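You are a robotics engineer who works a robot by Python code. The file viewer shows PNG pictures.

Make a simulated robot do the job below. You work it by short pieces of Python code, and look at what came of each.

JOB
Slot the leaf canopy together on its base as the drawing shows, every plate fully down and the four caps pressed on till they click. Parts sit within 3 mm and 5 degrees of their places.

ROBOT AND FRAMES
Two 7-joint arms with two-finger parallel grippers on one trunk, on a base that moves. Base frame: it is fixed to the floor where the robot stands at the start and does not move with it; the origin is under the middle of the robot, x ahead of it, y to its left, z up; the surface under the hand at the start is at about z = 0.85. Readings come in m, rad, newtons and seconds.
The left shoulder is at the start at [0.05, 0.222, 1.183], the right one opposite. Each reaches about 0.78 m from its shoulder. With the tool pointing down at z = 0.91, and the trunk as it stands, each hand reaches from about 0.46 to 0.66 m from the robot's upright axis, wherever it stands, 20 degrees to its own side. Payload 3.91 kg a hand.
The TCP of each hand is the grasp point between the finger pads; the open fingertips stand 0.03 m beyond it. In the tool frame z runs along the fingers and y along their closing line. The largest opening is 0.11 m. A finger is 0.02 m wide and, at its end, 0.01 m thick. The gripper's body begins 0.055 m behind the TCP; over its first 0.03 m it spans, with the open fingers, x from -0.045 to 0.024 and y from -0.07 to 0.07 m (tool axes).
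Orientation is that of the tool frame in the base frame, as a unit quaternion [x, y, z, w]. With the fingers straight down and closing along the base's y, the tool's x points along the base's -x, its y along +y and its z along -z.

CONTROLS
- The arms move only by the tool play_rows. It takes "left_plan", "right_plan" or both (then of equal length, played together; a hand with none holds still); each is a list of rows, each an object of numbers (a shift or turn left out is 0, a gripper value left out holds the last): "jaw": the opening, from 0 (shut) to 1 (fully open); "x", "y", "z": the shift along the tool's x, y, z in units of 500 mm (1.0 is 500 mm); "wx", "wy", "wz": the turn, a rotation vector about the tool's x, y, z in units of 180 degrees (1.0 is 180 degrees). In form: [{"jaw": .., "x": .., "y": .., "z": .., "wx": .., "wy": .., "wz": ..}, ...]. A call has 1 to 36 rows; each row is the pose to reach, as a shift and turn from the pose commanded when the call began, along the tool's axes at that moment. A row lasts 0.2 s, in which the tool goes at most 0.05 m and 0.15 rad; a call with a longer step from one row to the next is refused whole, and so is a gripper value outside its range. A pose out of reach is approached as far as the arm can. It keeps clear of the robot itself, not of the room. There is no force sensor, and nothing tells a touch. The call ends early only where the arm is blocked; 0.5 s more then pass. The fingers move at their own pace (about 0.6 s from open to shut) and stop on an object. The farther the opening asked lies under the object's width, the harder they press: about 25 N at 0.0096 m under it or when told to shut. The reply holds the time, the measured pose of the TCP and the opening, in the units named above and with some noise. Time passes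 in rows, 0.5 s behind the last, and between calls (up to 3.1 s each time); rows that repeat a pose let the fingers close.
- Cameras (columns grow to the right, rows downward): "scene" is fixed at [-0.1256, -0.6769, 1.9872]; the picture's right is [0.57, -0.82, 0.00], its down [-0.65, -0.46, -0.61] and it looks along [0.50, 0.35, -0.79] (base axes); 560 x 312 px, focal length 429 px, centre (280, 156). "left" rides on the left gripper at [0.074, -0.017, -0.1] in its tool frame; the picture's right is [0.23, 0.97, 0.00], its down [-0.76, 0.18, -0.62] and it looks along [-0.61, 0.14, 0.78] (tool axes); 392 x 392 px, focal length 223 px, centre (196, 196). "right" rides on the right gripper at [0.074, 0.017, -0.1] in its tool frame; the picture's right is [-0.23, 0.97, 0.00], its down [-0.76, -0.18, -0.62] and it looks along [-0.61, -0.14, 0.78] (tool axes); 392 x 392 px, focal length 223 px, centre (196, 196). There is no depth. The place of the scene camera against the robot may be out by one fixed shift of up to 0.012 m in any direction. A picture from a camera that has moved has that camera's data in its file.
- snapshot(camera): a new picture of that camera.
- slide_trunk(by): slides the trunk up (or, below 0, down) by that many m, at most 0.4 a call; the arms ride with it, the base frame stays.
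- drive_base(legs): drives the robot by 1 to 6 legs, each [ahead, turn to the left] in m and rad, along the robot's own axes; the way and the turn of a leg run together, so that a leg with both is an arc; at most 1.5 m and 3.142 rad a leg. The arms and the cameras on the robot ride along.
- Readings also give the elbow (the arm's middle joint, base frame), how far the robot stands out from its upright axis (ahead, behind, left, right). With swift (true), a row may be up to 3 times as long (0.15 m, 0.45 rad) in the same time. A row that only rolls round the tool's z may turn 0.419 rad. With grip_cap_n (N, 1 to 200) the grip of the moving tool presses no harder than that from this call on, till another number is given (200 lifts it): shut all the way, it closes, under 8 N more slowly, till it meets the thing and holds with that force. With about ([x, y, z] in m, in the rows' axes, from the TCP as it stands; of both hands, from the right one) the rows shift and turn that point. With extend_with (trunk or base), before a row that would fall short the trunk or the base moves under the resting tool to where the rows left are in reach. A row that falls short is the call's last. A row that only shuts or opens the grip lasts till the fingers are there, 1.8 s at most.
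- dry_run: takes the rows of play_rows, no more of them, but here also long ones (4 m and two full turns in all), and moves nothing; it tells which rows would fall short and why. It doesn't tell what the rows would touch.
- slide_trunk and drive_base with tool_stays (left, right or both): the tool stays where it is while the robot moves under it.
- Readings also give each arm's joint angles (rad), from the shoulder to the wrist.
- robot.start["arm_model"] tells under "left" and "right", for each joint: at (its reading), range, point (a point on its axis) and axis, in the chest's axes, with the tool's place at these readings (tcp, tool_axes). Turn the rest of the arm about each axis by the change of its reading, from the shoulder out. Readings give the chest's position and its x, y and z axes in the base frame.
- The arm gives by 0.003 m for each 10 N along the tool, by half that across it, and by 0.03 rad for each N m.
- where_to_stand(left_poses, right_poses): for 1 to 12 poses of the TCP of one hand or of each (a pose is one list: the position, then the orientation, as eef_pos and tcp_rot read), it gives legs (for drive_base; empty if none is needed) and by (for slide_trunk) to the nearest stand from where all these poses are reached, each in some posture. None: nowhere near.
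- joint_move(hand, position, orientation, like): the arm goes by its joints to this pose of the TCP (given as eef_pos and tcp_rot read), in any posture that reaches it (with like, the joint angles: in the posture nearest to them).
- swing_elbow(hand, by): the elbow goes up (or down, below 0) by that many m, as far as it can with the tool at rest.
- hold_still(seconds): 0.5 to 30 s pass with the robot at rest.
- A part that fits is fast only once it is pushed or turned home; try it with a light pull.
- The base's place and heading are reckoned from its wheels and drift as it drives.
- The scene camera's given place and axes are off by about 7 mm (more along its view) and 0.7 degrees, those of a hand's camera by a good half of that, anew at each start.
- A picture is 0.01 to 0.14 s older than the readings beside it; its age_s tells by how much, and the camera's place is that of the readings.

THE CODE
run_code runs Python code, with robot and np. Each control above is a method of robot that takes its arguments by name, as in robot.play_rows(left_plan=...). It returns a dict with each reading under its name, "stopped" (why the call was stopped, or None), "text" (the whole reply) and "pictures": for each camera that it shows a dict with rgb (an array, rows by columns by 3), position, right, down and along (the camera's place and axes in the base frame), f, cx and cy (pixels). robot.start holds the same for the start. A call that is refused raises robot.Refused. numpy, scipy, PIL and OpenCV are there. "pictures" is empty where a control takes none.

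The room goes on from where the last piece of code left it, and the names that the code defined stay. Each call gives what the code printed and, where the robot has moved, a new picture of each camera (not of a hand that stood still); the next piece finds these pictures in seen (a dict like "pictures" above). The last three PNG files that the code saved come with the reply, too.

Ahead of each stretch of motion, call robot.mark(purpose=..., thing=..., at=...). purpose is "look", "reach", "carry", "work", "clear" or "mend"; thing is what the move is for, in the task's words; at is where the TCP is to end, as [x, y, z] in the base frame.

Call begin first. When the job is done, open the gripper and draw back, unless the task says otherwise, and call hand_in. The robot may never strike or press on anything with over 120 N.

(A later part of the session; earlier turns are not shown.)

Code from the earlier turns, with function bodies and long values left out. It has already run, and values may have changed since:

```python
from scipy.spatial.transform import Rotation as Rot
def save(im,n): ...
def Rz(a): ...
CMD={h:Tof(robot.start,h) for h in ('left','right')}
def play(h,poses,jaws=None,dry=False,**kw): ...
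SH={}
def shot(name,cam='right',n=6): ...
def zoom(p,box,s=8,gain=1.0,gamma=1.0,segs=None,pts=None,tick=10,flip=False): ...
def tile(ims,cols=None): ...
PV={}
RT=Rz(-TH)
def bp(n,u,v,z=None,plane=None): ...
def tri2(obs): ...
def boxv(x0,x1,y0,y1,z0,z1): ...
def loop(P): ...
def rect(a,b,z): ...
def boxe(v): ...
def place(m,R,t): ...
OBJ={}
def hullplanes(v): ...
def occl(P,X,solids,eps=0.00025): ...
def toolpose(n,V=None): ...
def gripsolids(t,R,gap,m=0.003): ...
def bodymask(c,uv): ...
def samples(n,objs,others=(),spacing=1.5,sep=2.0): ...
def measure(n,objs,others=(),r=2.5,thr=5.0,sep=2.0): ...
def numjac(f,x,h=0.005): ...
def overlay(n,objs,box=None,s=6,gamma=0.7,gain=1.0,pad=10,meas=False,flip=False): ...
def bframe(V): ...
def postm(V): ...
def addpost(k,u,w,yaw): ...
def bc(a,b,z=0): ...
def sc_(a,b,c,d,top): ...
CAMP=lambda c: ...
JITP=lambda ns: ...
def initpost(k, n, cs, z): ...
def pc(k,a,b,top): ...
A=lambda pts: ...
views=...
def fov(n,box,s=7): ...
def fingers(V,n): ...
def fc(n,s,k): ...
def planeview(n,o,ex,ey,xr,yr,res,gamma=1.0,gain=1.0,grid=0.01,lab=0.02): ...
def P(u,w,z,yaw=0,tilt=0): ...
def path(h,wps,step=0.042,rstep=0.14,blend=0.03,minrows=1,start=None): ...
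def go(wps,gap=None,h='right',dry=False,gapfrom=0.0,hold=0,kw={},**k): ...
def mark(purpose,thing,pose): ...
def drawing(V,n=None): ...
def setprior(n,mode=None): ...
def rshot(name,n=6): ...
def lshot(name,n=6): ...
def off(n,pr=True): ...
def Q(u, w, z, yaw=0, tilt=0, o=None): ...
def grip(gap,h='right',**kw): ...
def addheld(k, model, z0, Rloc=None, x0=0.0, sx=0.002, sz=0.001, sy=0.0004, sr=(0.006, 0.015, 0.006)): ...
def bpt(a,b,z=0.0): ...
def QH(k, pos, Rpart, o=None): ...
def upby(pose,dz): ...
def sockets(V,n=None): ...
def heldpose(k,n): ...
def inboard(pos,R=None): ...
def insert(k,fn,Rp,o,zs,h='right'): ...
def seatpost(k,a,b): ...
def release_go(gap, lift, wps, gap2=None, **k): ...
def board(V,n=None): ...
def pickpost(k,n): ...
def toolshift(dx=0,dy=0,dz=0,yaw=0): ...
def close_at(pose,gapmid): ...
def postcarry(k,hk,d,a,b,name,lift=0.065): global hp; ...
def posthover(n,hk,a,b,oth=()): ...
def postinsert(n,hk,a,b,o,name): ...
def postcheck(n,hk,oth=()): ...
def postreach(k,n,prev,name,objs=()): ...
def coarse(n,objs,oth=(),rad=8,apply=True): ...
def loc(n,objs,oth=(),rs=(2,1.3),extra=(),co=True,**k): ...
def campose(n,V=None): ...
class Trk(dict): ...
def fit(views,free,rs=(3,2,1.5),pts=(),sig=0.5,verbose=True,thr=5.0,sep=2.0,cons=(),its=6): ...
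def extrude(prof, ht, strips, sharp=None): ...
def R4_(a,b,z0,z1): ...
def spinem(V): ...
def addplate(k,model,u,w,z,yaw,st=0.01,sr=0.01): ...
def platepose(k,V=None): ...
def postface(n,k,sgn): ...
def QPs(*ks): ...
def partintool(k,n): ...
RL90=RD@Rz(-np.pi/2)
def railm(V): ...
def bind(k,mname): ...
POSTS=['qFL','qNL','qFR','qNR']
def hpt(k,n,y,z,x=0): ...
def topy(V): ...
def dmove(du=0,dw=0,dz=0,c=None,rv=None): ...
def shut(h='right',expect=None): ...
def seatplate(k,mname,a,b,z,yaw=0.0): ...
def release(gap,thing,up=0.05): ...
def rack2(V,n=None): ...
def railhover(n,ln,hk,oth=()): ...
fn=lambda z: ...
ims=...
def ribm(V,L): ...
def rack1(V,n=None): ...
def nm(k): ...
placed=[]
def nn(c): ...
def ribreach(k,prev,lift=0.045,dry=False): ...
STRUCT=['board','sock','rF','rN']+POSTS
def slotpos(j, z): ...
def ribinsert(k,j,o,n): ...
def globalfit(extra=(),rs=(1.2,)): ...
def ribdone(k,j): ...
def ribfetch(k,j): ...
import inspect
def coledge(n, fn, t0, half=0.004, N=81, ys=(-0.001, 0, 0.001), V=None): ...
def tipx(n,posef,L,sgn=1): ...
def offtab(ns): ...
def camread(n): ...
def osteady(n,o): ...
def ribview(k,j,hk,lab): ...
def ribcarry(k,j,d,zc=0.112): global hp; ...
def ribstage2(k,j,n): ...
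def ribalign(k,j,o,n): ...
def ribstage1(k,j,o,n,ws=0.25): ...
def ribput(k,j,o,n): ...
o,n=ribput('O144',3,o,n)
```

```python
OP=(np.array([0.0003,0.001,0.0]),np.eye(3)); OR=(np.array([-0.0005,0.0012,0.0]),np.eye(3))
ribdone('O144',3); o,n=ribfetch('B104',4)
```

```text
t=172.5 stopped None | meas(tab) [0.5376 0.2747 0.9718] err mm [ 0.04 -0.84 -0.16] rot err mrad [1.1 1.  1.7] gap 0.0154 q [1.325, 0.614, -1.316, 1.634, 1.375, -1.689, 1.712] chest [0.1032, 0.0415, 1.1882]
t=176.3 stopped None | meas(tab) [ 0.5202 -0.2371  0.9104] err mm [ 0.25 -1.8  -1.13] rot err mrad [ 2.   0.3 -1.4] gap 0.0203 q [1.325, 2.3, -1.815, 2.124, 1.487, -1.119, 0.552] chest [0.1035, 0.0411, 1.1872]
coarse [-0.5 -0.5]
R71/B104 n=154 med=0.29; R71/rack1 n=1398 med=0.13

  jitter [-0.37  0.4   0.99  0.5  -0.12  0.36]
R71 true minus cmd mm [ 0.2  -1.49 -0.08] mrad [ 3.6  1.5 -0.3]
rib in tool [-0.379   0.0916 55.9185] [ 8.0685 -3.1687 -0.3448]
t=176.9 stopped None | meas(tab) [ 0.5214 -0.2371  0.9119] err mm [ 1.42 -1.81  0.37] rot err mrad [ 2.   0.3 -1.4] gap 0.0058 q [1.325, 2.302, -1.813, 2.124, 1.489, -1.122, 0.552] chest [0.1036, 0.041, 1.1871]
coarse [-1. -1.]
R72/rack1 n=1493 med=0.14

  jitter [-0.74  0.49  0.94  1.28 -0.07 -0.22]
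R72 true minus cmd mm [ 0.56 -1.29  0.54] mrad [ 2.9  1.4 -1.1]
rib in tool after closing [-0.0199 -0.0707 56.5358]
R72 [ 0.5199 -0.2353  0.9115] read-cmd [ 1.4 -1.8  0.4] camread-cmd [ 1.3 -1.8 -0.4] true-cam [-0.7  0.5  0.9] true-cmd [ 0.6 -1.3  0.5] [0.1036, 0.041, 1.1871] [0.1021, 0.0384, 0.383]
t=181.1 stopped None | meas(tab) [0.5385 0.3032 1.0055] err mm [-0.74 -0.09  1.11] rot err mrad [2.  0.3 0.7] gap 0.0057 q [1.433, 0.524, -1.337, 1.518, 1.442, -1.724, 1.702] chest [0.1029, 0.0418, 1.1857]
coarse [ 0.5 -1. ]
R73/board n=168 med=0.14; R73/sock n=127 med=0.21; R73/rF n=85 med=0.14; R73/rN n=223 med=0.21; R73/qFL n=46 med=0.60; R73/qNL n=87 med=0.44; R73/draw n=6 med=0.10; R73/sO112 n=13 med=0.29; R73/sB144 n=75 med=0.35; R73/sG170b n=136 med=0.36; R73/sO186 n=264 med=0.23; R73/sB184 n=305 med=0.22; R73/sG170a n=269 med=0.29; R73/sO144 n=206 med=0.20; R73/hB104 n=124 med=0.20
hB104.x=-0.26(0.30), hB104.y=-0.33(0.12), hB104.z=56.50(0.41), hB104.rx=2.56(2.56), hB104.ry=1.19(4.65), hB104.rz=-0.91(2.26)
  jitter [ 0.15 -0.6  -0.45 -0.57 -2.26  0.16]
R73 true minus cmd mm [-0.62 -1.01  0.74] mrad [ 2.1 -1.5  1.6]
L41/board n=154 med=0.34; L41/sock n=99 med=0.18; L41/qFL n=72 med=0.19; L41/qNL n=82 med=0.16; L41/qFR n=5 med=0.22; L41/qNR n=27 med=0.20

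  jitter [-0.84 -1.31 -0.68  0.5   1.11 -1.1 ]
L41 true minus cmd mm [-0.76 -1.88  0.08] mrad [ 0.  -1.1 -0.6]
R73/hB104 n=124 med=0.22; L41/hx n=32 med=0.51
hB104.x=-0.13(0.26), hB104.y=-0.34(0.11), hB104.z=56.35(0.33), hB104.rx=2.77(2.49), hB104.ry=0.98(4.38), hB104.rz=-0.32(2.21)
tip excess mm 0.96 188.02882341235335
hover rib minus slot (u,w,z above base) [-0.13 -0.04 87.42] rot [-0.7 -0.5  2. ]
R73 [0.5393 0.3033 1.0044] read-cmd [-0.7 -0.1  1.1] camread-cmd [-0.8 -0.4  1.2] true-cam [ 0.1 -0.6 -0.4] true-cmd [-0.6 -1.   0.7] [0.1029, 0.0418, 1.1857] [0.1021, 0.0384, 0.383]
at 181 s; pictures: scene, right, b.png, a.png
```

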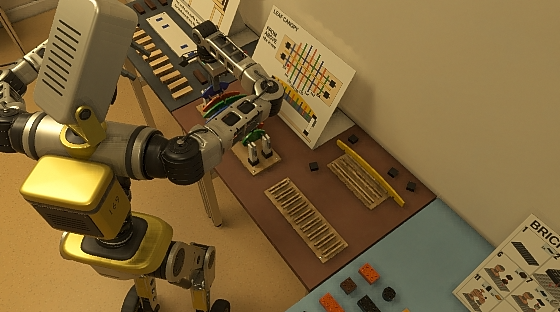

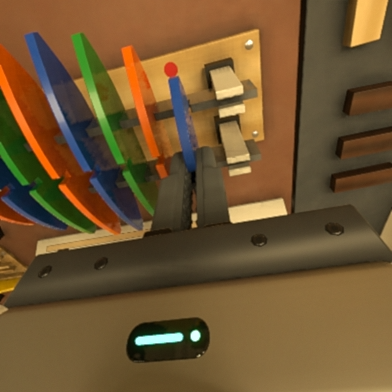

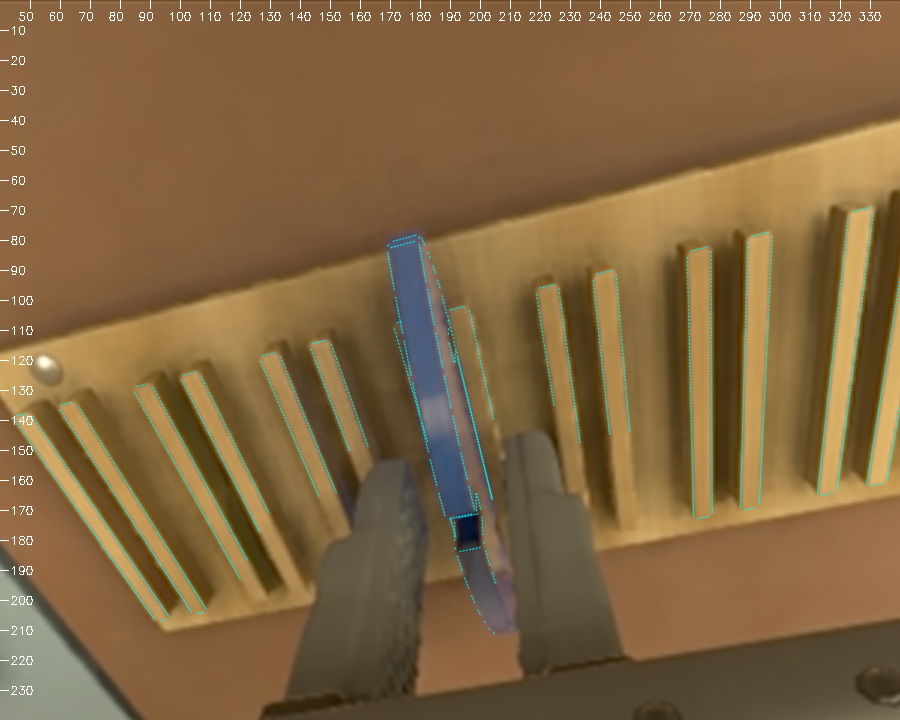

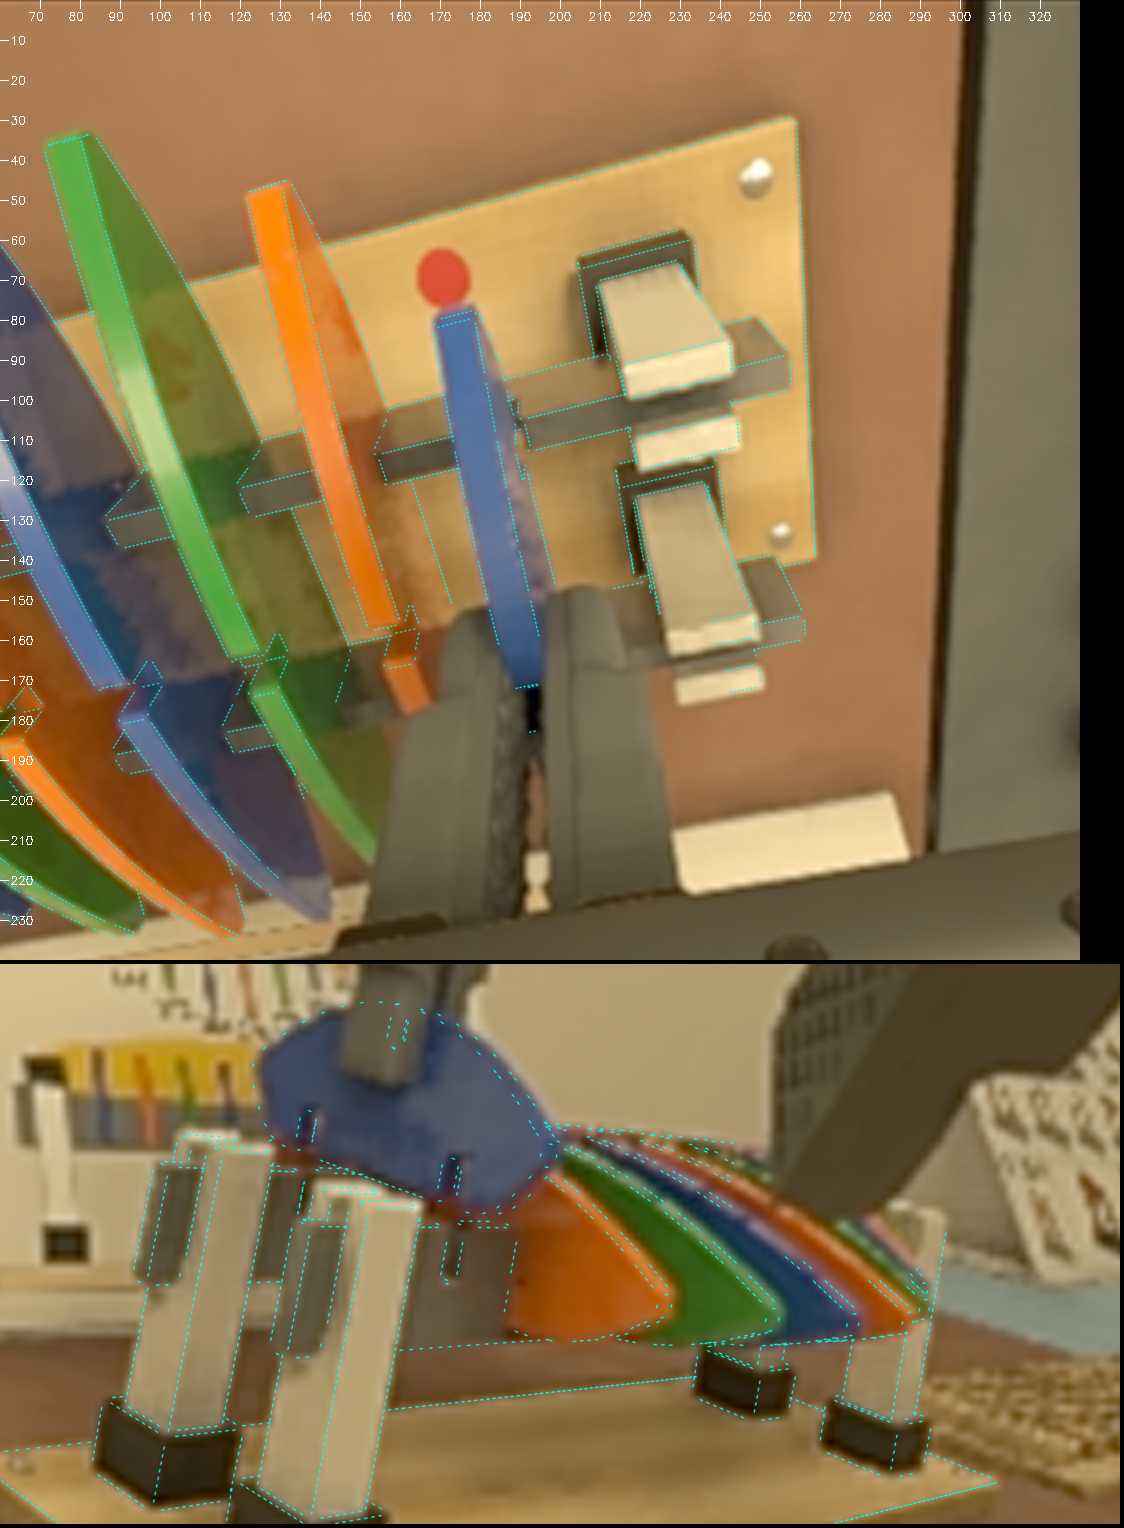

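```python
o,n=ribput('B104',4,o,n)
```

```text
t=182.4 stopped None | meas(tab) [0.5384 0.3021 0.9884] err mm [-0.2  -1.45 -0.44] rot err mrad [1.6 0.  1.9] gap 0.0057 q [1.401, 0.527, -1.347, 1.525, 1.417, -1.696, 1.702] chest [0.1029, 0.0419, 1.1857]
coarse [0.5 0. ]
R74/board n=177 med=0.14; R74/sock n=166 med=0.21; R74/rF n=65 med=0.16; R74/rN n=227 med=0.22; R74/qFL n=45 med=0.54; R74/qNL n=96 med=0.46; R74/sO112 n=1 med=0.21; R74/sB144 n=46 med=0.35; R74/sG170b n=118 med=0.34; R74/sO186 n=199 med=0.25; R74/sB184 n=336 med=0.21; R74/sG170a n=293 med=0.30; R74/sO144 n=193 med=0.19; R74/hB104 n=120 med=0.18
hB104.x=-0.29(0.29), hB104.y=-0.21(0.12), hB104.z=56.62(0.41), hB104.rx=2.56(2.53), hB104.ry=0.73(4.66), hB104.rz=-0.37(2.33)
  jitter [-0.67 -0.32  0.21  0.41 -1.64  0.81]
R74 true minus cmd mm [-0.96 -1.84 -0.1 ] mrad [ 2.3 -1.2  3.5]
L42/board n=154 med=0.31; L42/sock n=98 med=0.20; L42/qFL n=72 med=0.23; L42/qNL n=82 med=0.15; L42/qFR n=5 med=0.25; L42/qNR n=27 med=0.19

  jitter [-0.57 -1.25 -0.54  1.    0.73 -0.78]
L42 true minus cmd mm [-0.77 -1.89 -0.4 ] mrad [-1.   1.3  0.1]
R74/hB104 n=120 med=0.19; L42/hx n=17 med=0.31
hB104.x=-0.22(0.27), hB104.y=-0.22(0.11), hB104.z=56.59(0.34), hB104.rx=2.61(2.50), hB104.ry=1.09(4.36), hB104.rz=-0.28(2.27)
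tip excess mm 1.04 195.0760356119321
in the slots rib minus slot (u,w,z above base) [-1.08 -0.46 70.79] rot [0.1 0.2 2.6]
R74 [0.5386 0.3036 0.9888] read-cmd [-0.2 -1.5 -0.4] camread-cmd [-0.3 -1.5 -0.3] true-cam [-0.7 -0.3  0.2] true-cmd [-1.  -1.8 -0.1] [0.1029, 0.0419, 1.1857] [0.1021, 0.0384, 0.383]
t=183.5 stopped None | meas(tab) [0.5399 0.3043 0.9741] err mm [0.44 0.47 1.85] rot err mrad [-0.1 -2.3  1.9] gap 0.0057 q [1.377, 0.525, -1.358, 1.515, 1.395, -1.672, 1.695] chest [0.1027, 0.0418, 1.1858]
coarse [2. 0.]
R75/board n=181 med=0.18; R75/sock n=126 med=0.30; R75/rF n=68 med=0.18; R75/rN n=233 med=0.24; R75/qFL n=51 med=0.51; R75/qNL n=101 med=0.31; R75/sB144 n=24 med=0.45; R75/sG170b n=86 med=0.31; R75/sO186 n=143 med=0.30; R75/sB184 n=303 med=0.18; R75/sG170a n=339 med=0.33; R75/sO144 n=206 med=0.27; R75/hB104 n=119 med=0.22
hB104.x=-0.09(0.29), hB104.y=-0.26(0.12), hB104.z=56.65(0.40), hB104.rx=2.35(2.54), hB104.ry=0.38(4.66), hB104.rz=-1.02(2.31)
  jitter [-0.49 -1.34  0.19 -0.06 -0.07  0.27]
R75 true minus cmd mm [-0.03 -1.52  1.93] mrad [ 1.7 -1.4  2.8]
L43/board n=154 med=0.30; L43/sock n=96 med=0.16; L43/qFL n=72 med=0.18; L43/qNL n=79 med=0.16; L43/qFR n=5 med=0.15; L43/qNR n=27 med=0.20

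  jitter [-0.54 -1.14 -0.56  0.54  1.13 -0.79]
L43 true minus cmd mm [-0.74 -1.96 -0.18] mrad [-0.6  1.  -0.1]
R75/hB104 n=122 med=0.21; L43/hx n=23 med=0.49
hB104.x=0.06(0.25), hB104.y=-0.25(0.11), hB104.z=56.49(0.34), hB104.rx=2.64(2.48), hB104.ry=1.19(4.51), hB104.rz=-1.17(2.29)
tip excess mm 0.95 190.01553799695128
seated rib minus slot (u,w,z above base) [ 0.37  0.08 56.34] rot [-0.5  0.2  2.8]
R75 [0.5394 0.3039 0.9723] read-cmd [0.4 0.5 1.8] camread-cmd [ 0.5 -0.2  1.7] true-cam [-0.5 -1.3  0.2] true-cmd [-0.  -1.5  1.9] [0.1027, 0.0418, 1.1858] [0.1021, 0.0384, 0.383]
at 184 s; pictures: scene, right, a.png
```

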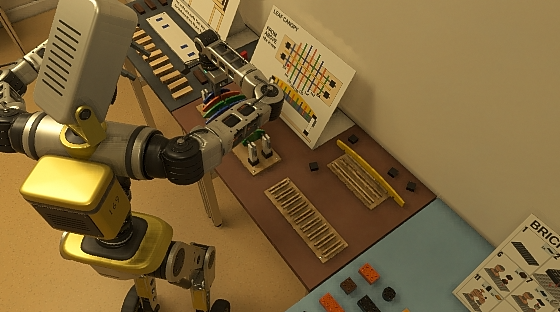

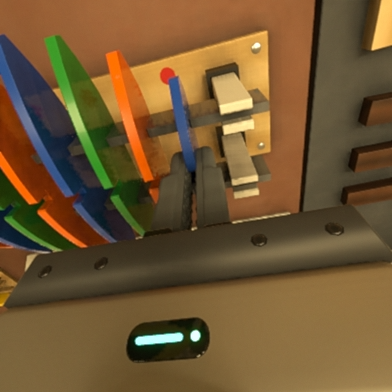

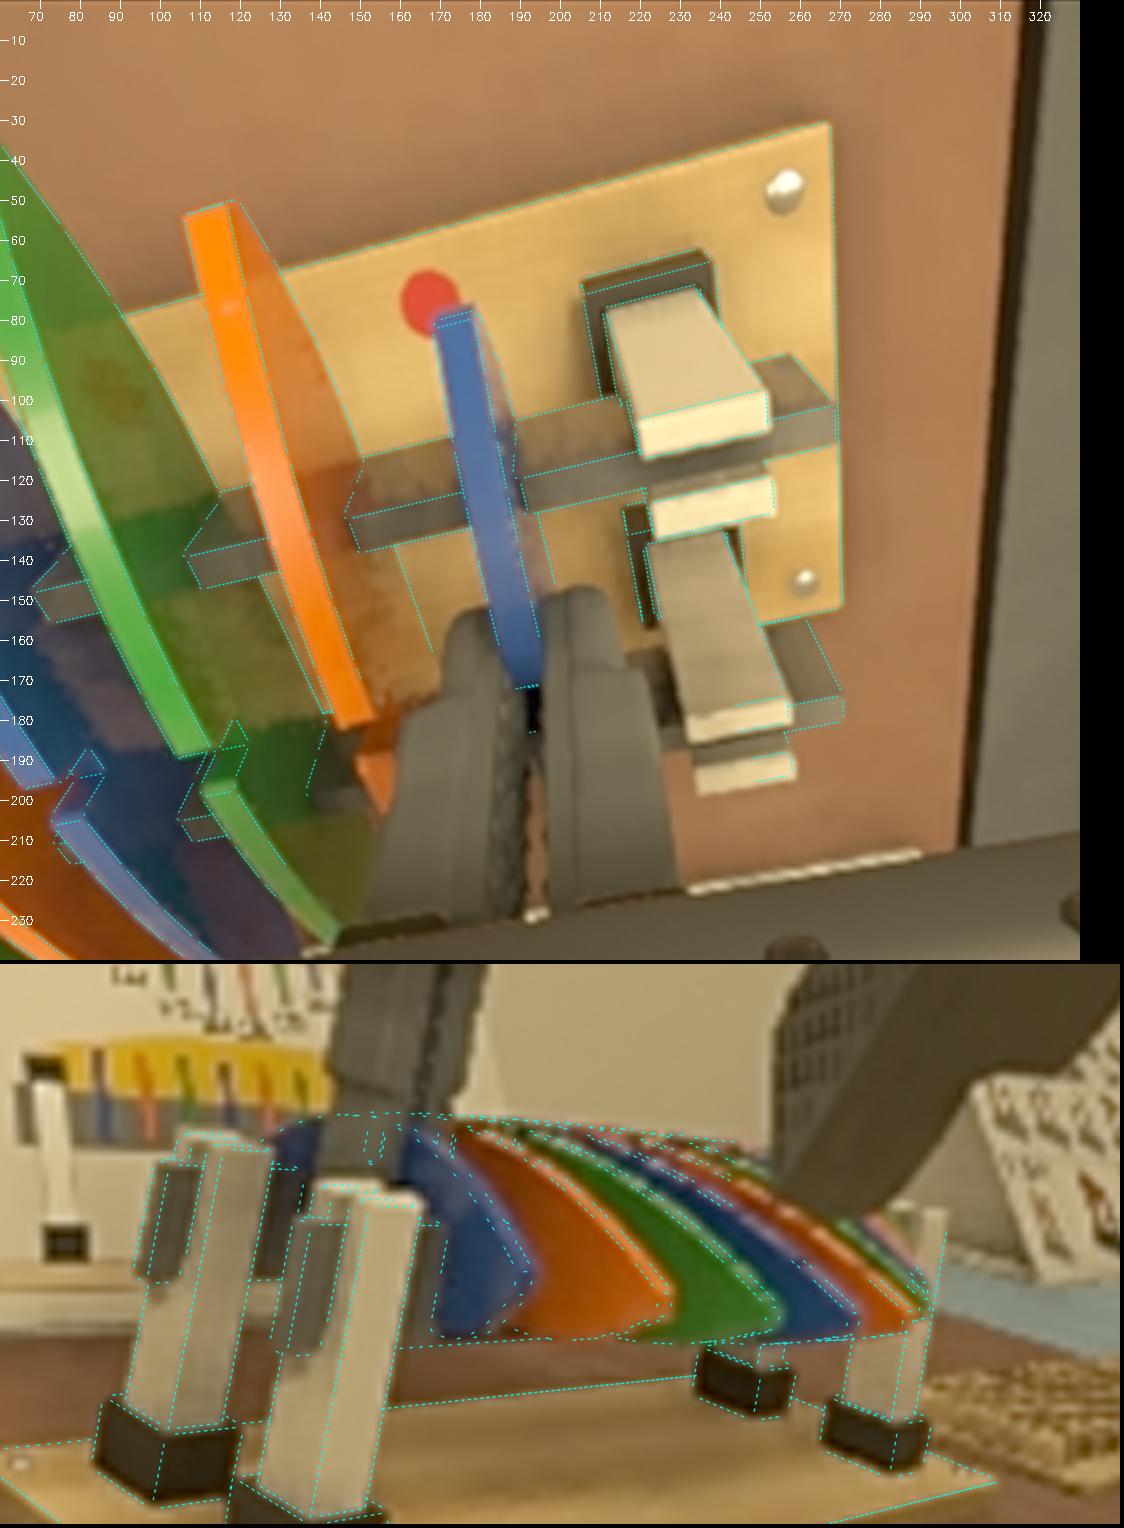

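```python
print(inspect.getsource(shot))
shot('S5','scene',8); setprior('S5') if 'setprior' in globals() else None
ims=[]
for n_ in ('R1','R2','R14','R19','R27','R30'):
    ims.append(planeview(n_,[PV['sp.u']-0.003,PV['sp.w'],PV['sp.z']],[0,-1,0],[0,0,1],(-0.17,0.17),(-0.008,0.05),0.0003,gamma=0.7,grid=0))
save(tile(ims,1),'a.png')
save(zoom(SH['S5'],(295,120,440,220),s=8,gamma=0.7),'b.png')
```

```text
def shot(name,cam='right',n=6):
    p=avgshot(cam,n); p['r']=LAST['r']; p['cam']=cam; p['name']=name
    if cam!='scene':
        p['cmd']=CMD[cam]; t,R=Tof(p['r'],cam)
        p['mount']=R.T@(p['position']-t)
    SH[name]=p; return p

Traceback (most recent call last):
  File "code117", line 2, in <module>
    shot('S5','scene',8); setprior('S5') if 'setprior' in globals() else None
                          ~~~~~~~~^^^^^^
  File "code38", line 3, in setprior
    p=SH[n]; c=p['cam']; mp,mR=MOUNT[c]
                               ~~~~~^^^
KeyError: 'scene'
at 184 s; pictures: none, as the robot has not moved
```

```python
ims=[]
for n_ in ('R1','R2','R14','R19','R27','R30'):
    ims.append(planeview(n_,[PV['sp.u']-0.003,PV['sp.w'],PV['sp.z']],[0,-1,0],[0,0,1],(-0.17,0.17),(-0.008,0.05),0.0003,gamma=0.7,grid=0))
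save(tile(ims,1),'a.png')
save(zoom(SH['S5'],(295,120,440,220),s=8,gamma=0.7),'b.png')
print(views.get('S3'),views.get('S4'),[k for k in PV if k.startswith('S')])
```

```text
None None []
at 184 s; pictures: a.png, b.png
```

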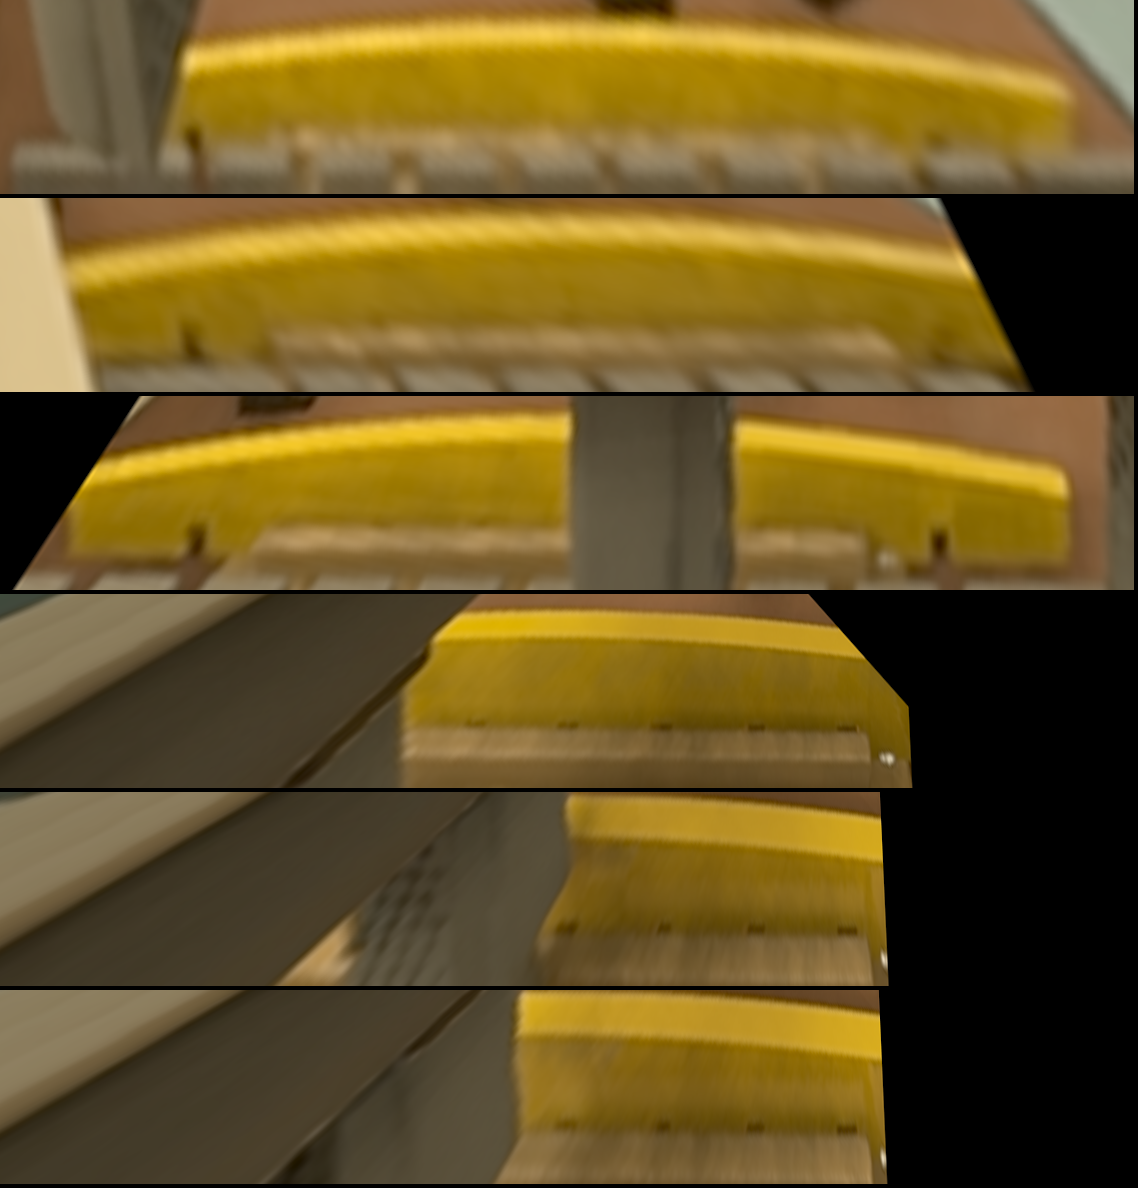

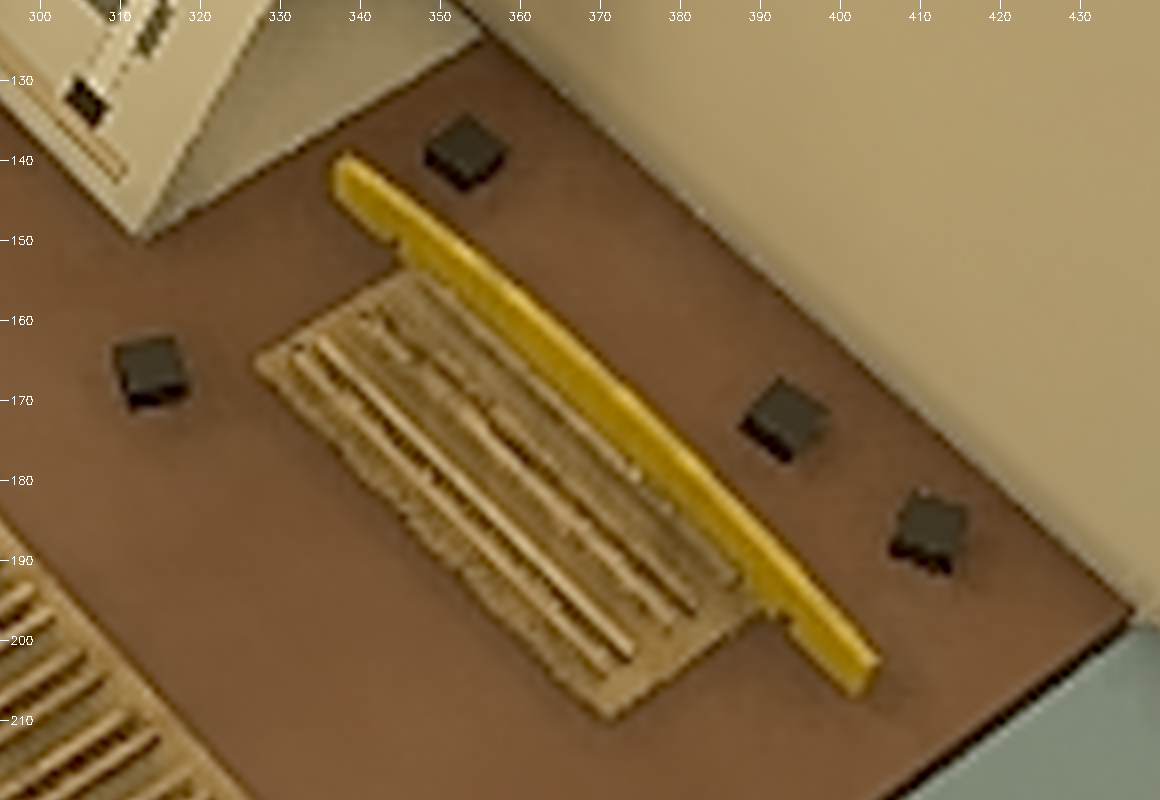

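```python
for n_ in ('R27','R30','R31','R33'):
    print(n_,np.round(RT@SH[n_]['cmd'][0],4),SH[n_]['r']['right_joint angles'],np.round(RT@np.array(SH[n_]['r']['right_elbow']),3),SH[n_]['r']['chest position'])
    print(np.round(RT@SH[n_]['cmd'][1],3))
c=CMD['right']
OS=(np.array([-0.0005,0.0017,0.0]),np.eye(3))
G=Q(0.7793,-0.2009,0.9105,np.pi/2-0.0068,o=OS)
wps=[upby(c,0.05),P(0.56,0.05,1.03,0.55),P(0.68,-0.16,1.0,1.25),upby(G,0.045),G]
go(wps,dry=True,blend=0.03)
```

```text
R27 [ 0.7449 -0.1995  0.8962] [1.084, 1.569, -1.449, 1.194, 1.709, -1.23, -1.237] [ 0.481 -0.271  1.18 ] [0.1027, 0.0413, 1.1866]
[[-0.007 -1.     0.   ]
 [-1.     0.007  0.   ]
 [ 0.     0.    -1.   ]]
R30 [ 0.7457 -0.1995  0.8997] [1.089, 1.571, -1.442, 1.197, 1.703, -1.239, -1.234] [ 0.48  -0.273  1.18 ] [0.1027, 0.0412, 1.1866]
[[-0.007 -1.     0.   ]
 [-1.     0.007  0.   ]
 [ 0.     0.    -1.   ]]
R31 [0.5117 0.1918 0.9967] [1.306, 0.874, -1.251, 2.004, 1.461, -1.745, 0.253] [ 0.564 -0.092  1.142] [0.1041, 0.0409, 1.1871]
[[-0.007 -1.     0.002]
 [-1.     0.007 -0.002]
 [ 0.002 -0.002 -1.   ]]
R33 [0.512  0.1916 0.955 ] [1.225, 0.878, -1.292, 1.993, 1.372, -1.669, 0.234] [ 0.56  -0.097  1.124] [0.1036, 0.0408, 1.1873]
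[[-0.009 -1.    -0.   ]
 [-1.     0.009 -0.003]
 [ 0.003  0.    -1.   ]]
18 every row is in reach
at 184 s; pictures: scene
```

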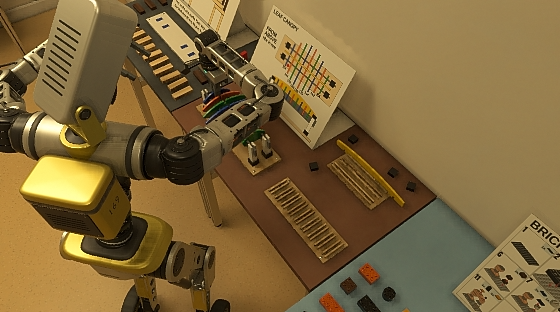

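```python
ribdone('B104',4)
c=CMD['right']
wps=[upby(c,0.05),P(0.56,0.05,1.03,0.55),P(0.68,-0.16,1.0,1.25),upby(G,0.045),G]
mark('reach','yellow spine',G)
go(wps,gap=0.022,gapfrom=1.0,blend=0.03)
n=nn('R'); rshot(n,10)
print(views['R30'])
o=loc(n,['sp','rack2'],thr=3)
d,Rl=partintool('sp',n); print('spine in tool',d*1000,Rot.from_matrix(Rl@RL90.T).as_rotvec()*1000); offtab([n])
save(overlay(n,['sp','rack2'],(0,0,392,260),s=3),'a.png')
```

```text
t=184.1 stopped None | meas(tab) [0.539  0.3015 0.9718] err mm [-0.37 -2.35 -0.45] rot err mrad [-0.1 -2.3  1.9] gap 0.0156 q [1.374, 0.525, -1.36, 1.515, 1.391, -1.669, 1.695] chest [0.1029, 0.0419, 1.1857]
t=188.2 stopped None | meas(tab) [ 0.7789 -0.2007  0.9124] err mm [ 0.12 -1.54  1.9 ] rot err mrad [ 3.3 -2.3 -1.8] gap 0.0222 q [1.107, 1.452, -1.342, 0.974, 1.663, -1.347, -1.332] chest [0.1028, 0.0419, 1.1855]
(['rack2', 'sp', 'h2'], [])
coarse [ 0.  -2.5]
R76/sp n=182 med=0.17; R76/rack2 n=1055 med=0.19

  jitter [ 0.04  0.36 -0.2   0.09 -0.39  0.49]
R76 true minus cmd mm [ 0.33 -1.07  1.48] mrad [ 3.3 -1.8 -0.8]
spine in tool [ 0.8758 -0.0356 58.3154] [ 3.33    3.4345 -0.456 ]
R76 [ 0.7788 -0.1992  0.9105] read-cmd [ 0.1 -1.5  1.9] camread-cmd [ 0.3 -1.4  1.7] true-cam [ 0.   0.4 -0.2] true-cmd [ 0.3 -1.1  1.5] [0.1028, 0.0419, 1.1855] [0.1021, 0.0384, 0.383]
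at 188 s; pictures: scene, right, a.png
```

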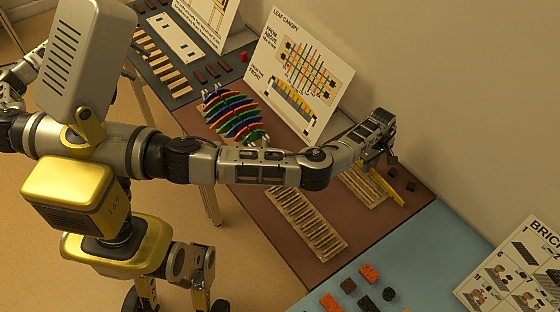

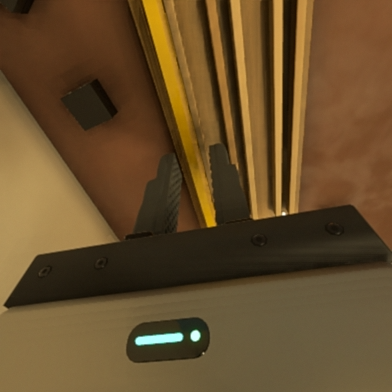

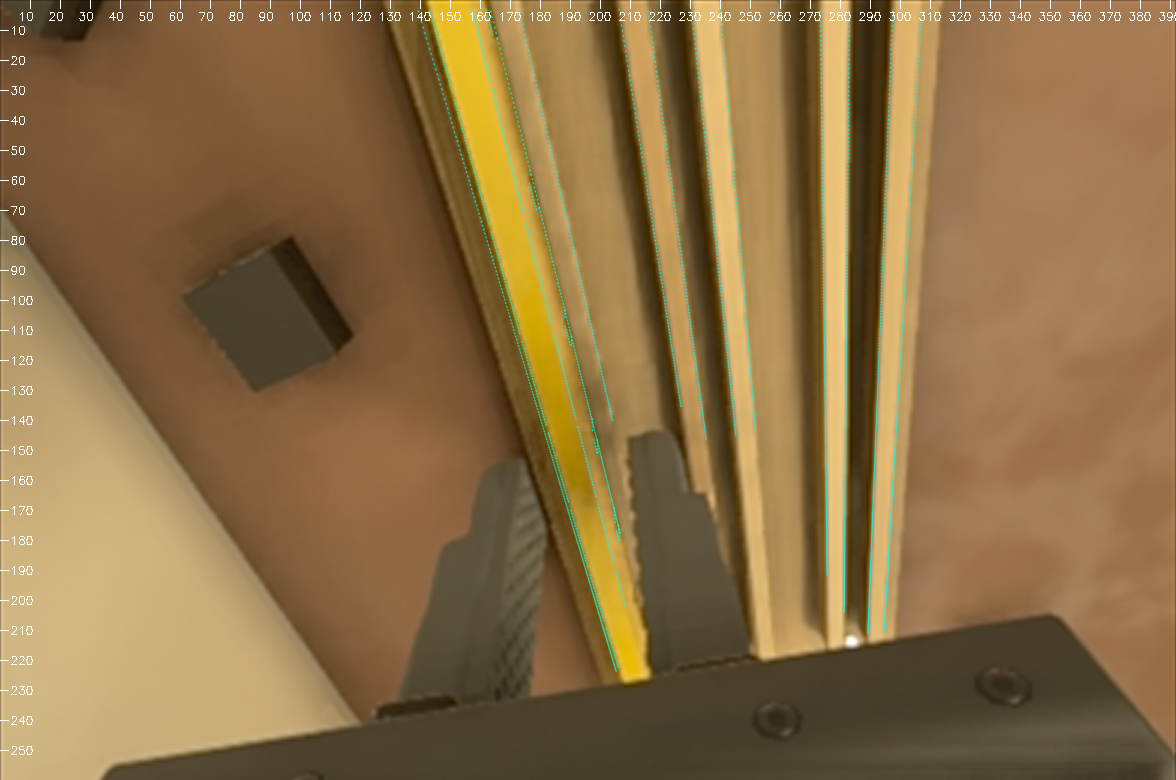

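```python
r=play('right',[dmove(0,0,-0.0013)],[0.0])
if abs(r['right_finger_gap']-0.0057)>0.0025: raise RuntimeError('gap')
n=nn('R'); rshot(n,10)
o=loc(n,['rack2'],['sp'],thr=3)
d,Rl=partintool('sp',n); print('spine in tool',d*1000,Rot.from_matrix(Rl@RL90.T).as_rotvec()*1000); offtab([n])
save(overlay(n,['sp','rack2'],(0,0,392,260),s=3),'a.png')
```

```text
t=188.5 stopped None | meas(tab) [ 0.7794 -0.2006  0.912 ] err mm [ 0.59 -1.37  2.8 ] rot err mrad [ 3.3 -2.3 -1.8] gap 0.0053 q [1.105, 1.45, -1.342, 0.97, 1.663, -1.344, -1.333] chest [0.1028, 0.042, 1.1855]
coarse [ 0.5 -1. ]
R77/rack2 n=1181 med=0.19

  jitter [ 0.31 -0.    0.64 -0.1  -0.32  0.17]
R77 true minus cmd mm [ 1.06 -1.28  3.2 ] mrad [ 3.2 -2.4 -1.1]
spine in tool [ 0.6664  0.7403 58.7254] [ 2.7047  3.3297 -0.7309]
R77 [ 0.7788 -0.1992  0.9092] read-cmd [ 0.6 -1.4  2.8] camread-cmd [ 0.7 -1.3  2.6] true-cam [ 0.3 -0.   0.6] true-cmd [ 1.1 -1.3  3.2] [0.1028, 0.042, 1.1855] [0.1021, 0.0384, 0.383]
at 189 s; pictures: scene, right, a.png
```

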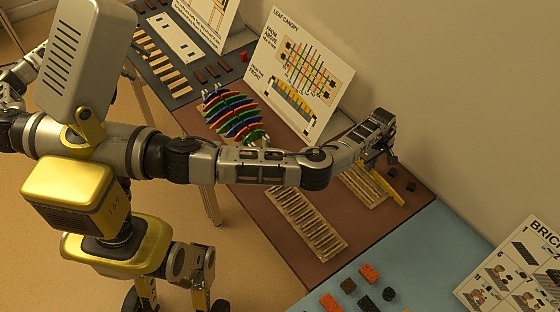

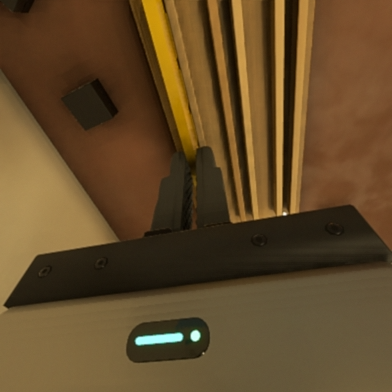

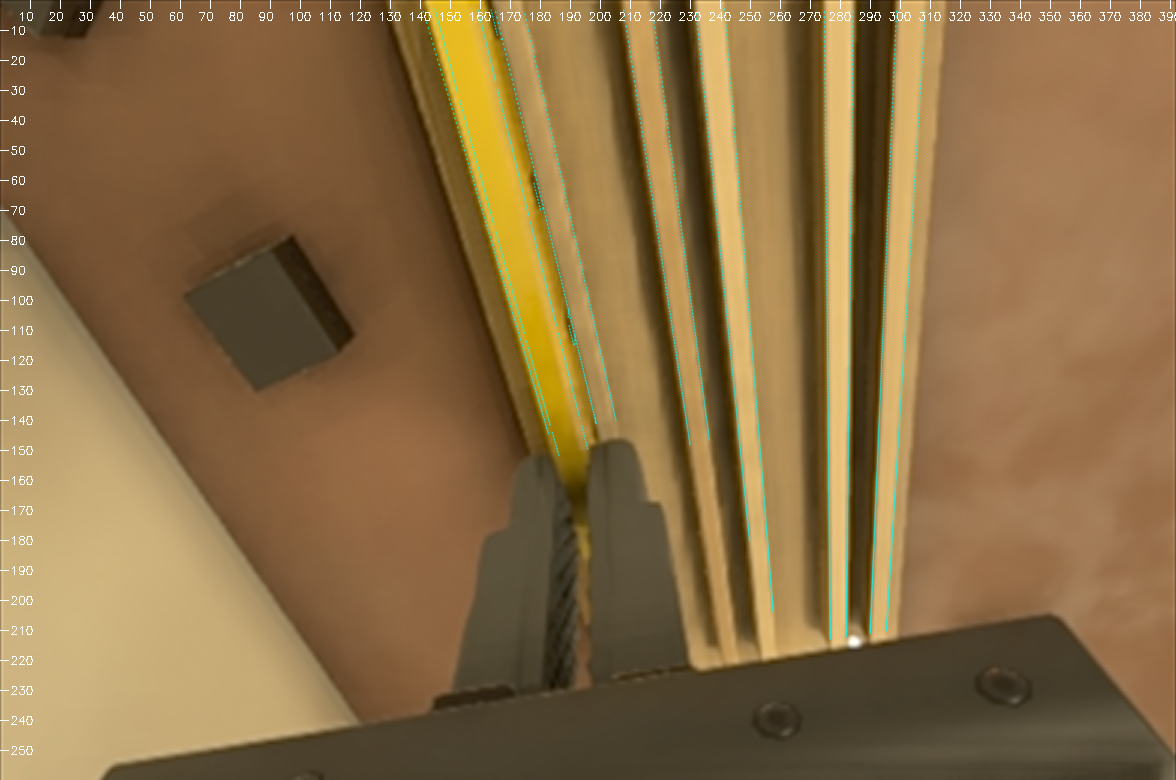

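```python
PV['sp.z']+=0.0014; PV['y.H']-=0.0014; PV['y.He']-=0.0014; PV['y.d']=0.0115
hp=addheld('hsp',spinem,0.0572,Rloc=RL90,x0=0.0007,sx=0.001,sz=0.001,sy=0.0003,sr=(0.005,0.005,0.003))
PV['hsp.y']=-0.0001
Rb0=bframe(PV)[0]
def sppos(z): 
    c=slotpos(0,z); return c
OP=(np.array([0.0,0.0015,0.0]),np.eye(3))
H=QH('hsp',sppos(0.1075),Rb0,OP); print(RT@H[0],np.round(RT@H[1],3))
c=CMD['right']; zt_=H[0][2]+0.014
def withz(p,z): return (np.array([p[0][0],p[0][1],z]),p[1])
ps=[upby(c,0.006),upby(c,0.02)]
ps+=path('right',[upby(c,0.045),dmove(-0.09,0.0,0.10),withz(dmove(-0.20,0.06,0),zt_+0.003),withz(H,zt_),H],start=ps[-1],blend=0.02,step=0.036)
play('right',ps,dry=True)
print(np.round([RT@p[0] for p in ps],3))
```

```text
[0.5381 0.1923 1.0261] [[-0.007 -1.     0.   ]
 [-1.     0.007  0.   ]
 [ 0.     0.    -1.   ]]
21 every row is in reach
[[ 0.779 -0.199  0.915]
 [ 0.779 -0.199  0.929]
 [ 0.778 -0.199  0.946]
 [ 0.755 -0.199  0.969]
 [ 0.726 -0.199  0.987]
 [ 0.696 -0.198  1.004]
 [ 0.667 -0.187  1.016]
 [ 0.638 -0.172  1.025]
 [ 0.609 -0.156  1.034]
 [ 0.583 -0.137  1.042]
 [ 0.575 -0.104  1.043]
 [ 0.57  -0.071  1.042]
 [ 0.566 -0.037  1.042]
 [ 0.562 -0.003  1.042]
 [ 0.558  0.03   1.042]
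 [ 0.554  0.064  1.041]
 [ 0.55   0.098  1.041]
 [ 0.546  0.132  1.041]
 [ 0.541  0.165  1.04 ]
 [ 0.538  0.19   1.037]
 [ 0.538  0.192  1.026]]
at 189 s; pictures: scene
```

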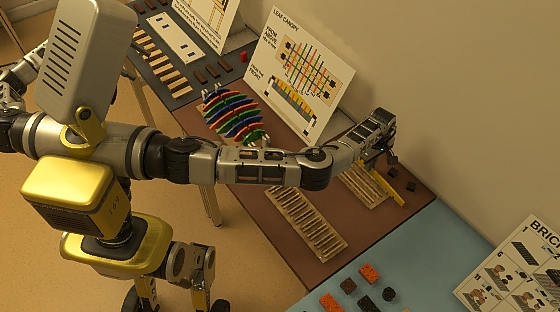

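```python
mark('carry','yellow spine to the ribs\' top slots',upby(H,-0.0275))
play('right',ps)
def spview(lab,free=()):
    hk='hsp'; n=nn('R'); ln=nn('L'); rshot(n,10); SH[n]['margin']=0.0008; lshot(ln,12)
    o=loc(n,STRUCT+['draw']+placed+[hk],extra=hp,thr=3)
    OBJ['hx']=lambda V,m:OBJ[hk](V,n)
    loc(ln,['board','sock']+POSTS,['hx','rF','rN']+placed,co=False)
    fit({n:([hk],STRUCT+placed),ln:(['hx'],STRUCT+placed)},hp+list(free),rs=(2,1.3),thr=3)
    pos,Rr=heldpose(hk,n); print(lab,'spine minus slot (u,w,z above base)',inboard(pos)-inboard(slotpos(0,0)),'rot',np.round(Rot.from_matrix(Rr@Rb0.T).as_rotvec()*1000,1))
    for y in (-0.112,0.112): print('   at',y,inboard(pos+Rr@np.array([0,y,0])))
    offtab([n])
    save(overlay(n,STRUCT+placed+[hk],(0,0,392,240),s=3),'a.png'); save(overlay(ln,['hx']+STRUCT+placed,(90,105,230,185),s=8,flip=True),'b.png')
    return o,n
o,n=spview('hover')
```

```text
t=193.1 stopped None | meas(tab) [0.5378 0.1895 1.0268] err mm [-0.34 -2.76  0.74] rot err mrad [ 3.3 -2.3 -1.4] gap 0.0054 q [1.354, 0.883, -1.21, 1.922, 1.504, -1.796, 0.169] chest [0.1027, 0.0418, 1.1889]
coarse [ 1.  -0.5]
R78/board n=102 med=0.24; R78/rF n=167 med=0.20; R78/rN n=79 med=0.32; R78/draw n=275 med=0.22; R78/sO112 n=44 med=0.24; R78/sB144 n=259 med=0.27; R78/sG170b n=315 med=0.32; R78/sO186 n=289 med=0.17; R78/sB184 n=166 med=0.11; R78/sG170a n=75 med=0.26; R78/sO144 n=34 med=0.34; R78/sB104 n=10 med=0.28; R78/hsp n=267 med=0.11
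hsp.x=0.66(0.37), hsp.y=0.46(0.13), hsp.z=56.96(0.78), hsp.rx=-7.10(2.70), hsp.ry=0.74(4.82), hsp.rz=0.01(1.50)
  jitter [ 1.45 -0.24  0.82  0.54  3.4   0.5 ]
R78 true minus cmd mm [ 0.73 -3.27  0.93] mrad [ 2.8  0.7 -0.9]
L44/board n=154 med=0.31; L44/sock n=93 med=0.18; L44/qFL n=73 med=0.19; L44/qNL n=80 med=0.19; L44/qFR n=5 med=0.22; L44/qNR n=27 med=0.21

  jitter [-0.52 -1.22 -0.57  0.81  0.85 -0.22]
L44 true minus cmd mm [-0.67 -1.98 -0.39] mrad [-0.8  1.  -0.4]
R78/hsp n=268 med=0.11; L44/hx n=36 med=0.30
hsp.x=0.68(0.30), hsp.y=0.41(0.10), hsp.z=58.02(0.36), hsp.rx=-8.69(2.49), hsp.ry=5.42(3.71), hsp.rz=-0.17(1.37)
hover spine minus slot (u,w,z above base) [  0.19  -1.59 107.6 ] rot [-2.6  9.5 -0.8]
   at -0.112 [   0.5  -113.77  107.9 ]
   at 0.112 [  0.67 110.23 107.31]
R78 [0.5381 0.1923 1.0261] read-cmd [-0.3 -2.8  0.7] camread-cmd [-0.7 -3.   0.1] true-cam [ 1.4 -0.2  0.8] true-cmd [ 0.7 -3.3  0.9] [0.1027, 0.0418, 1.1889] [0.1021, 0.0383, 0.383]
at 193 s; pictures: scene, right, a.png, b.png
```

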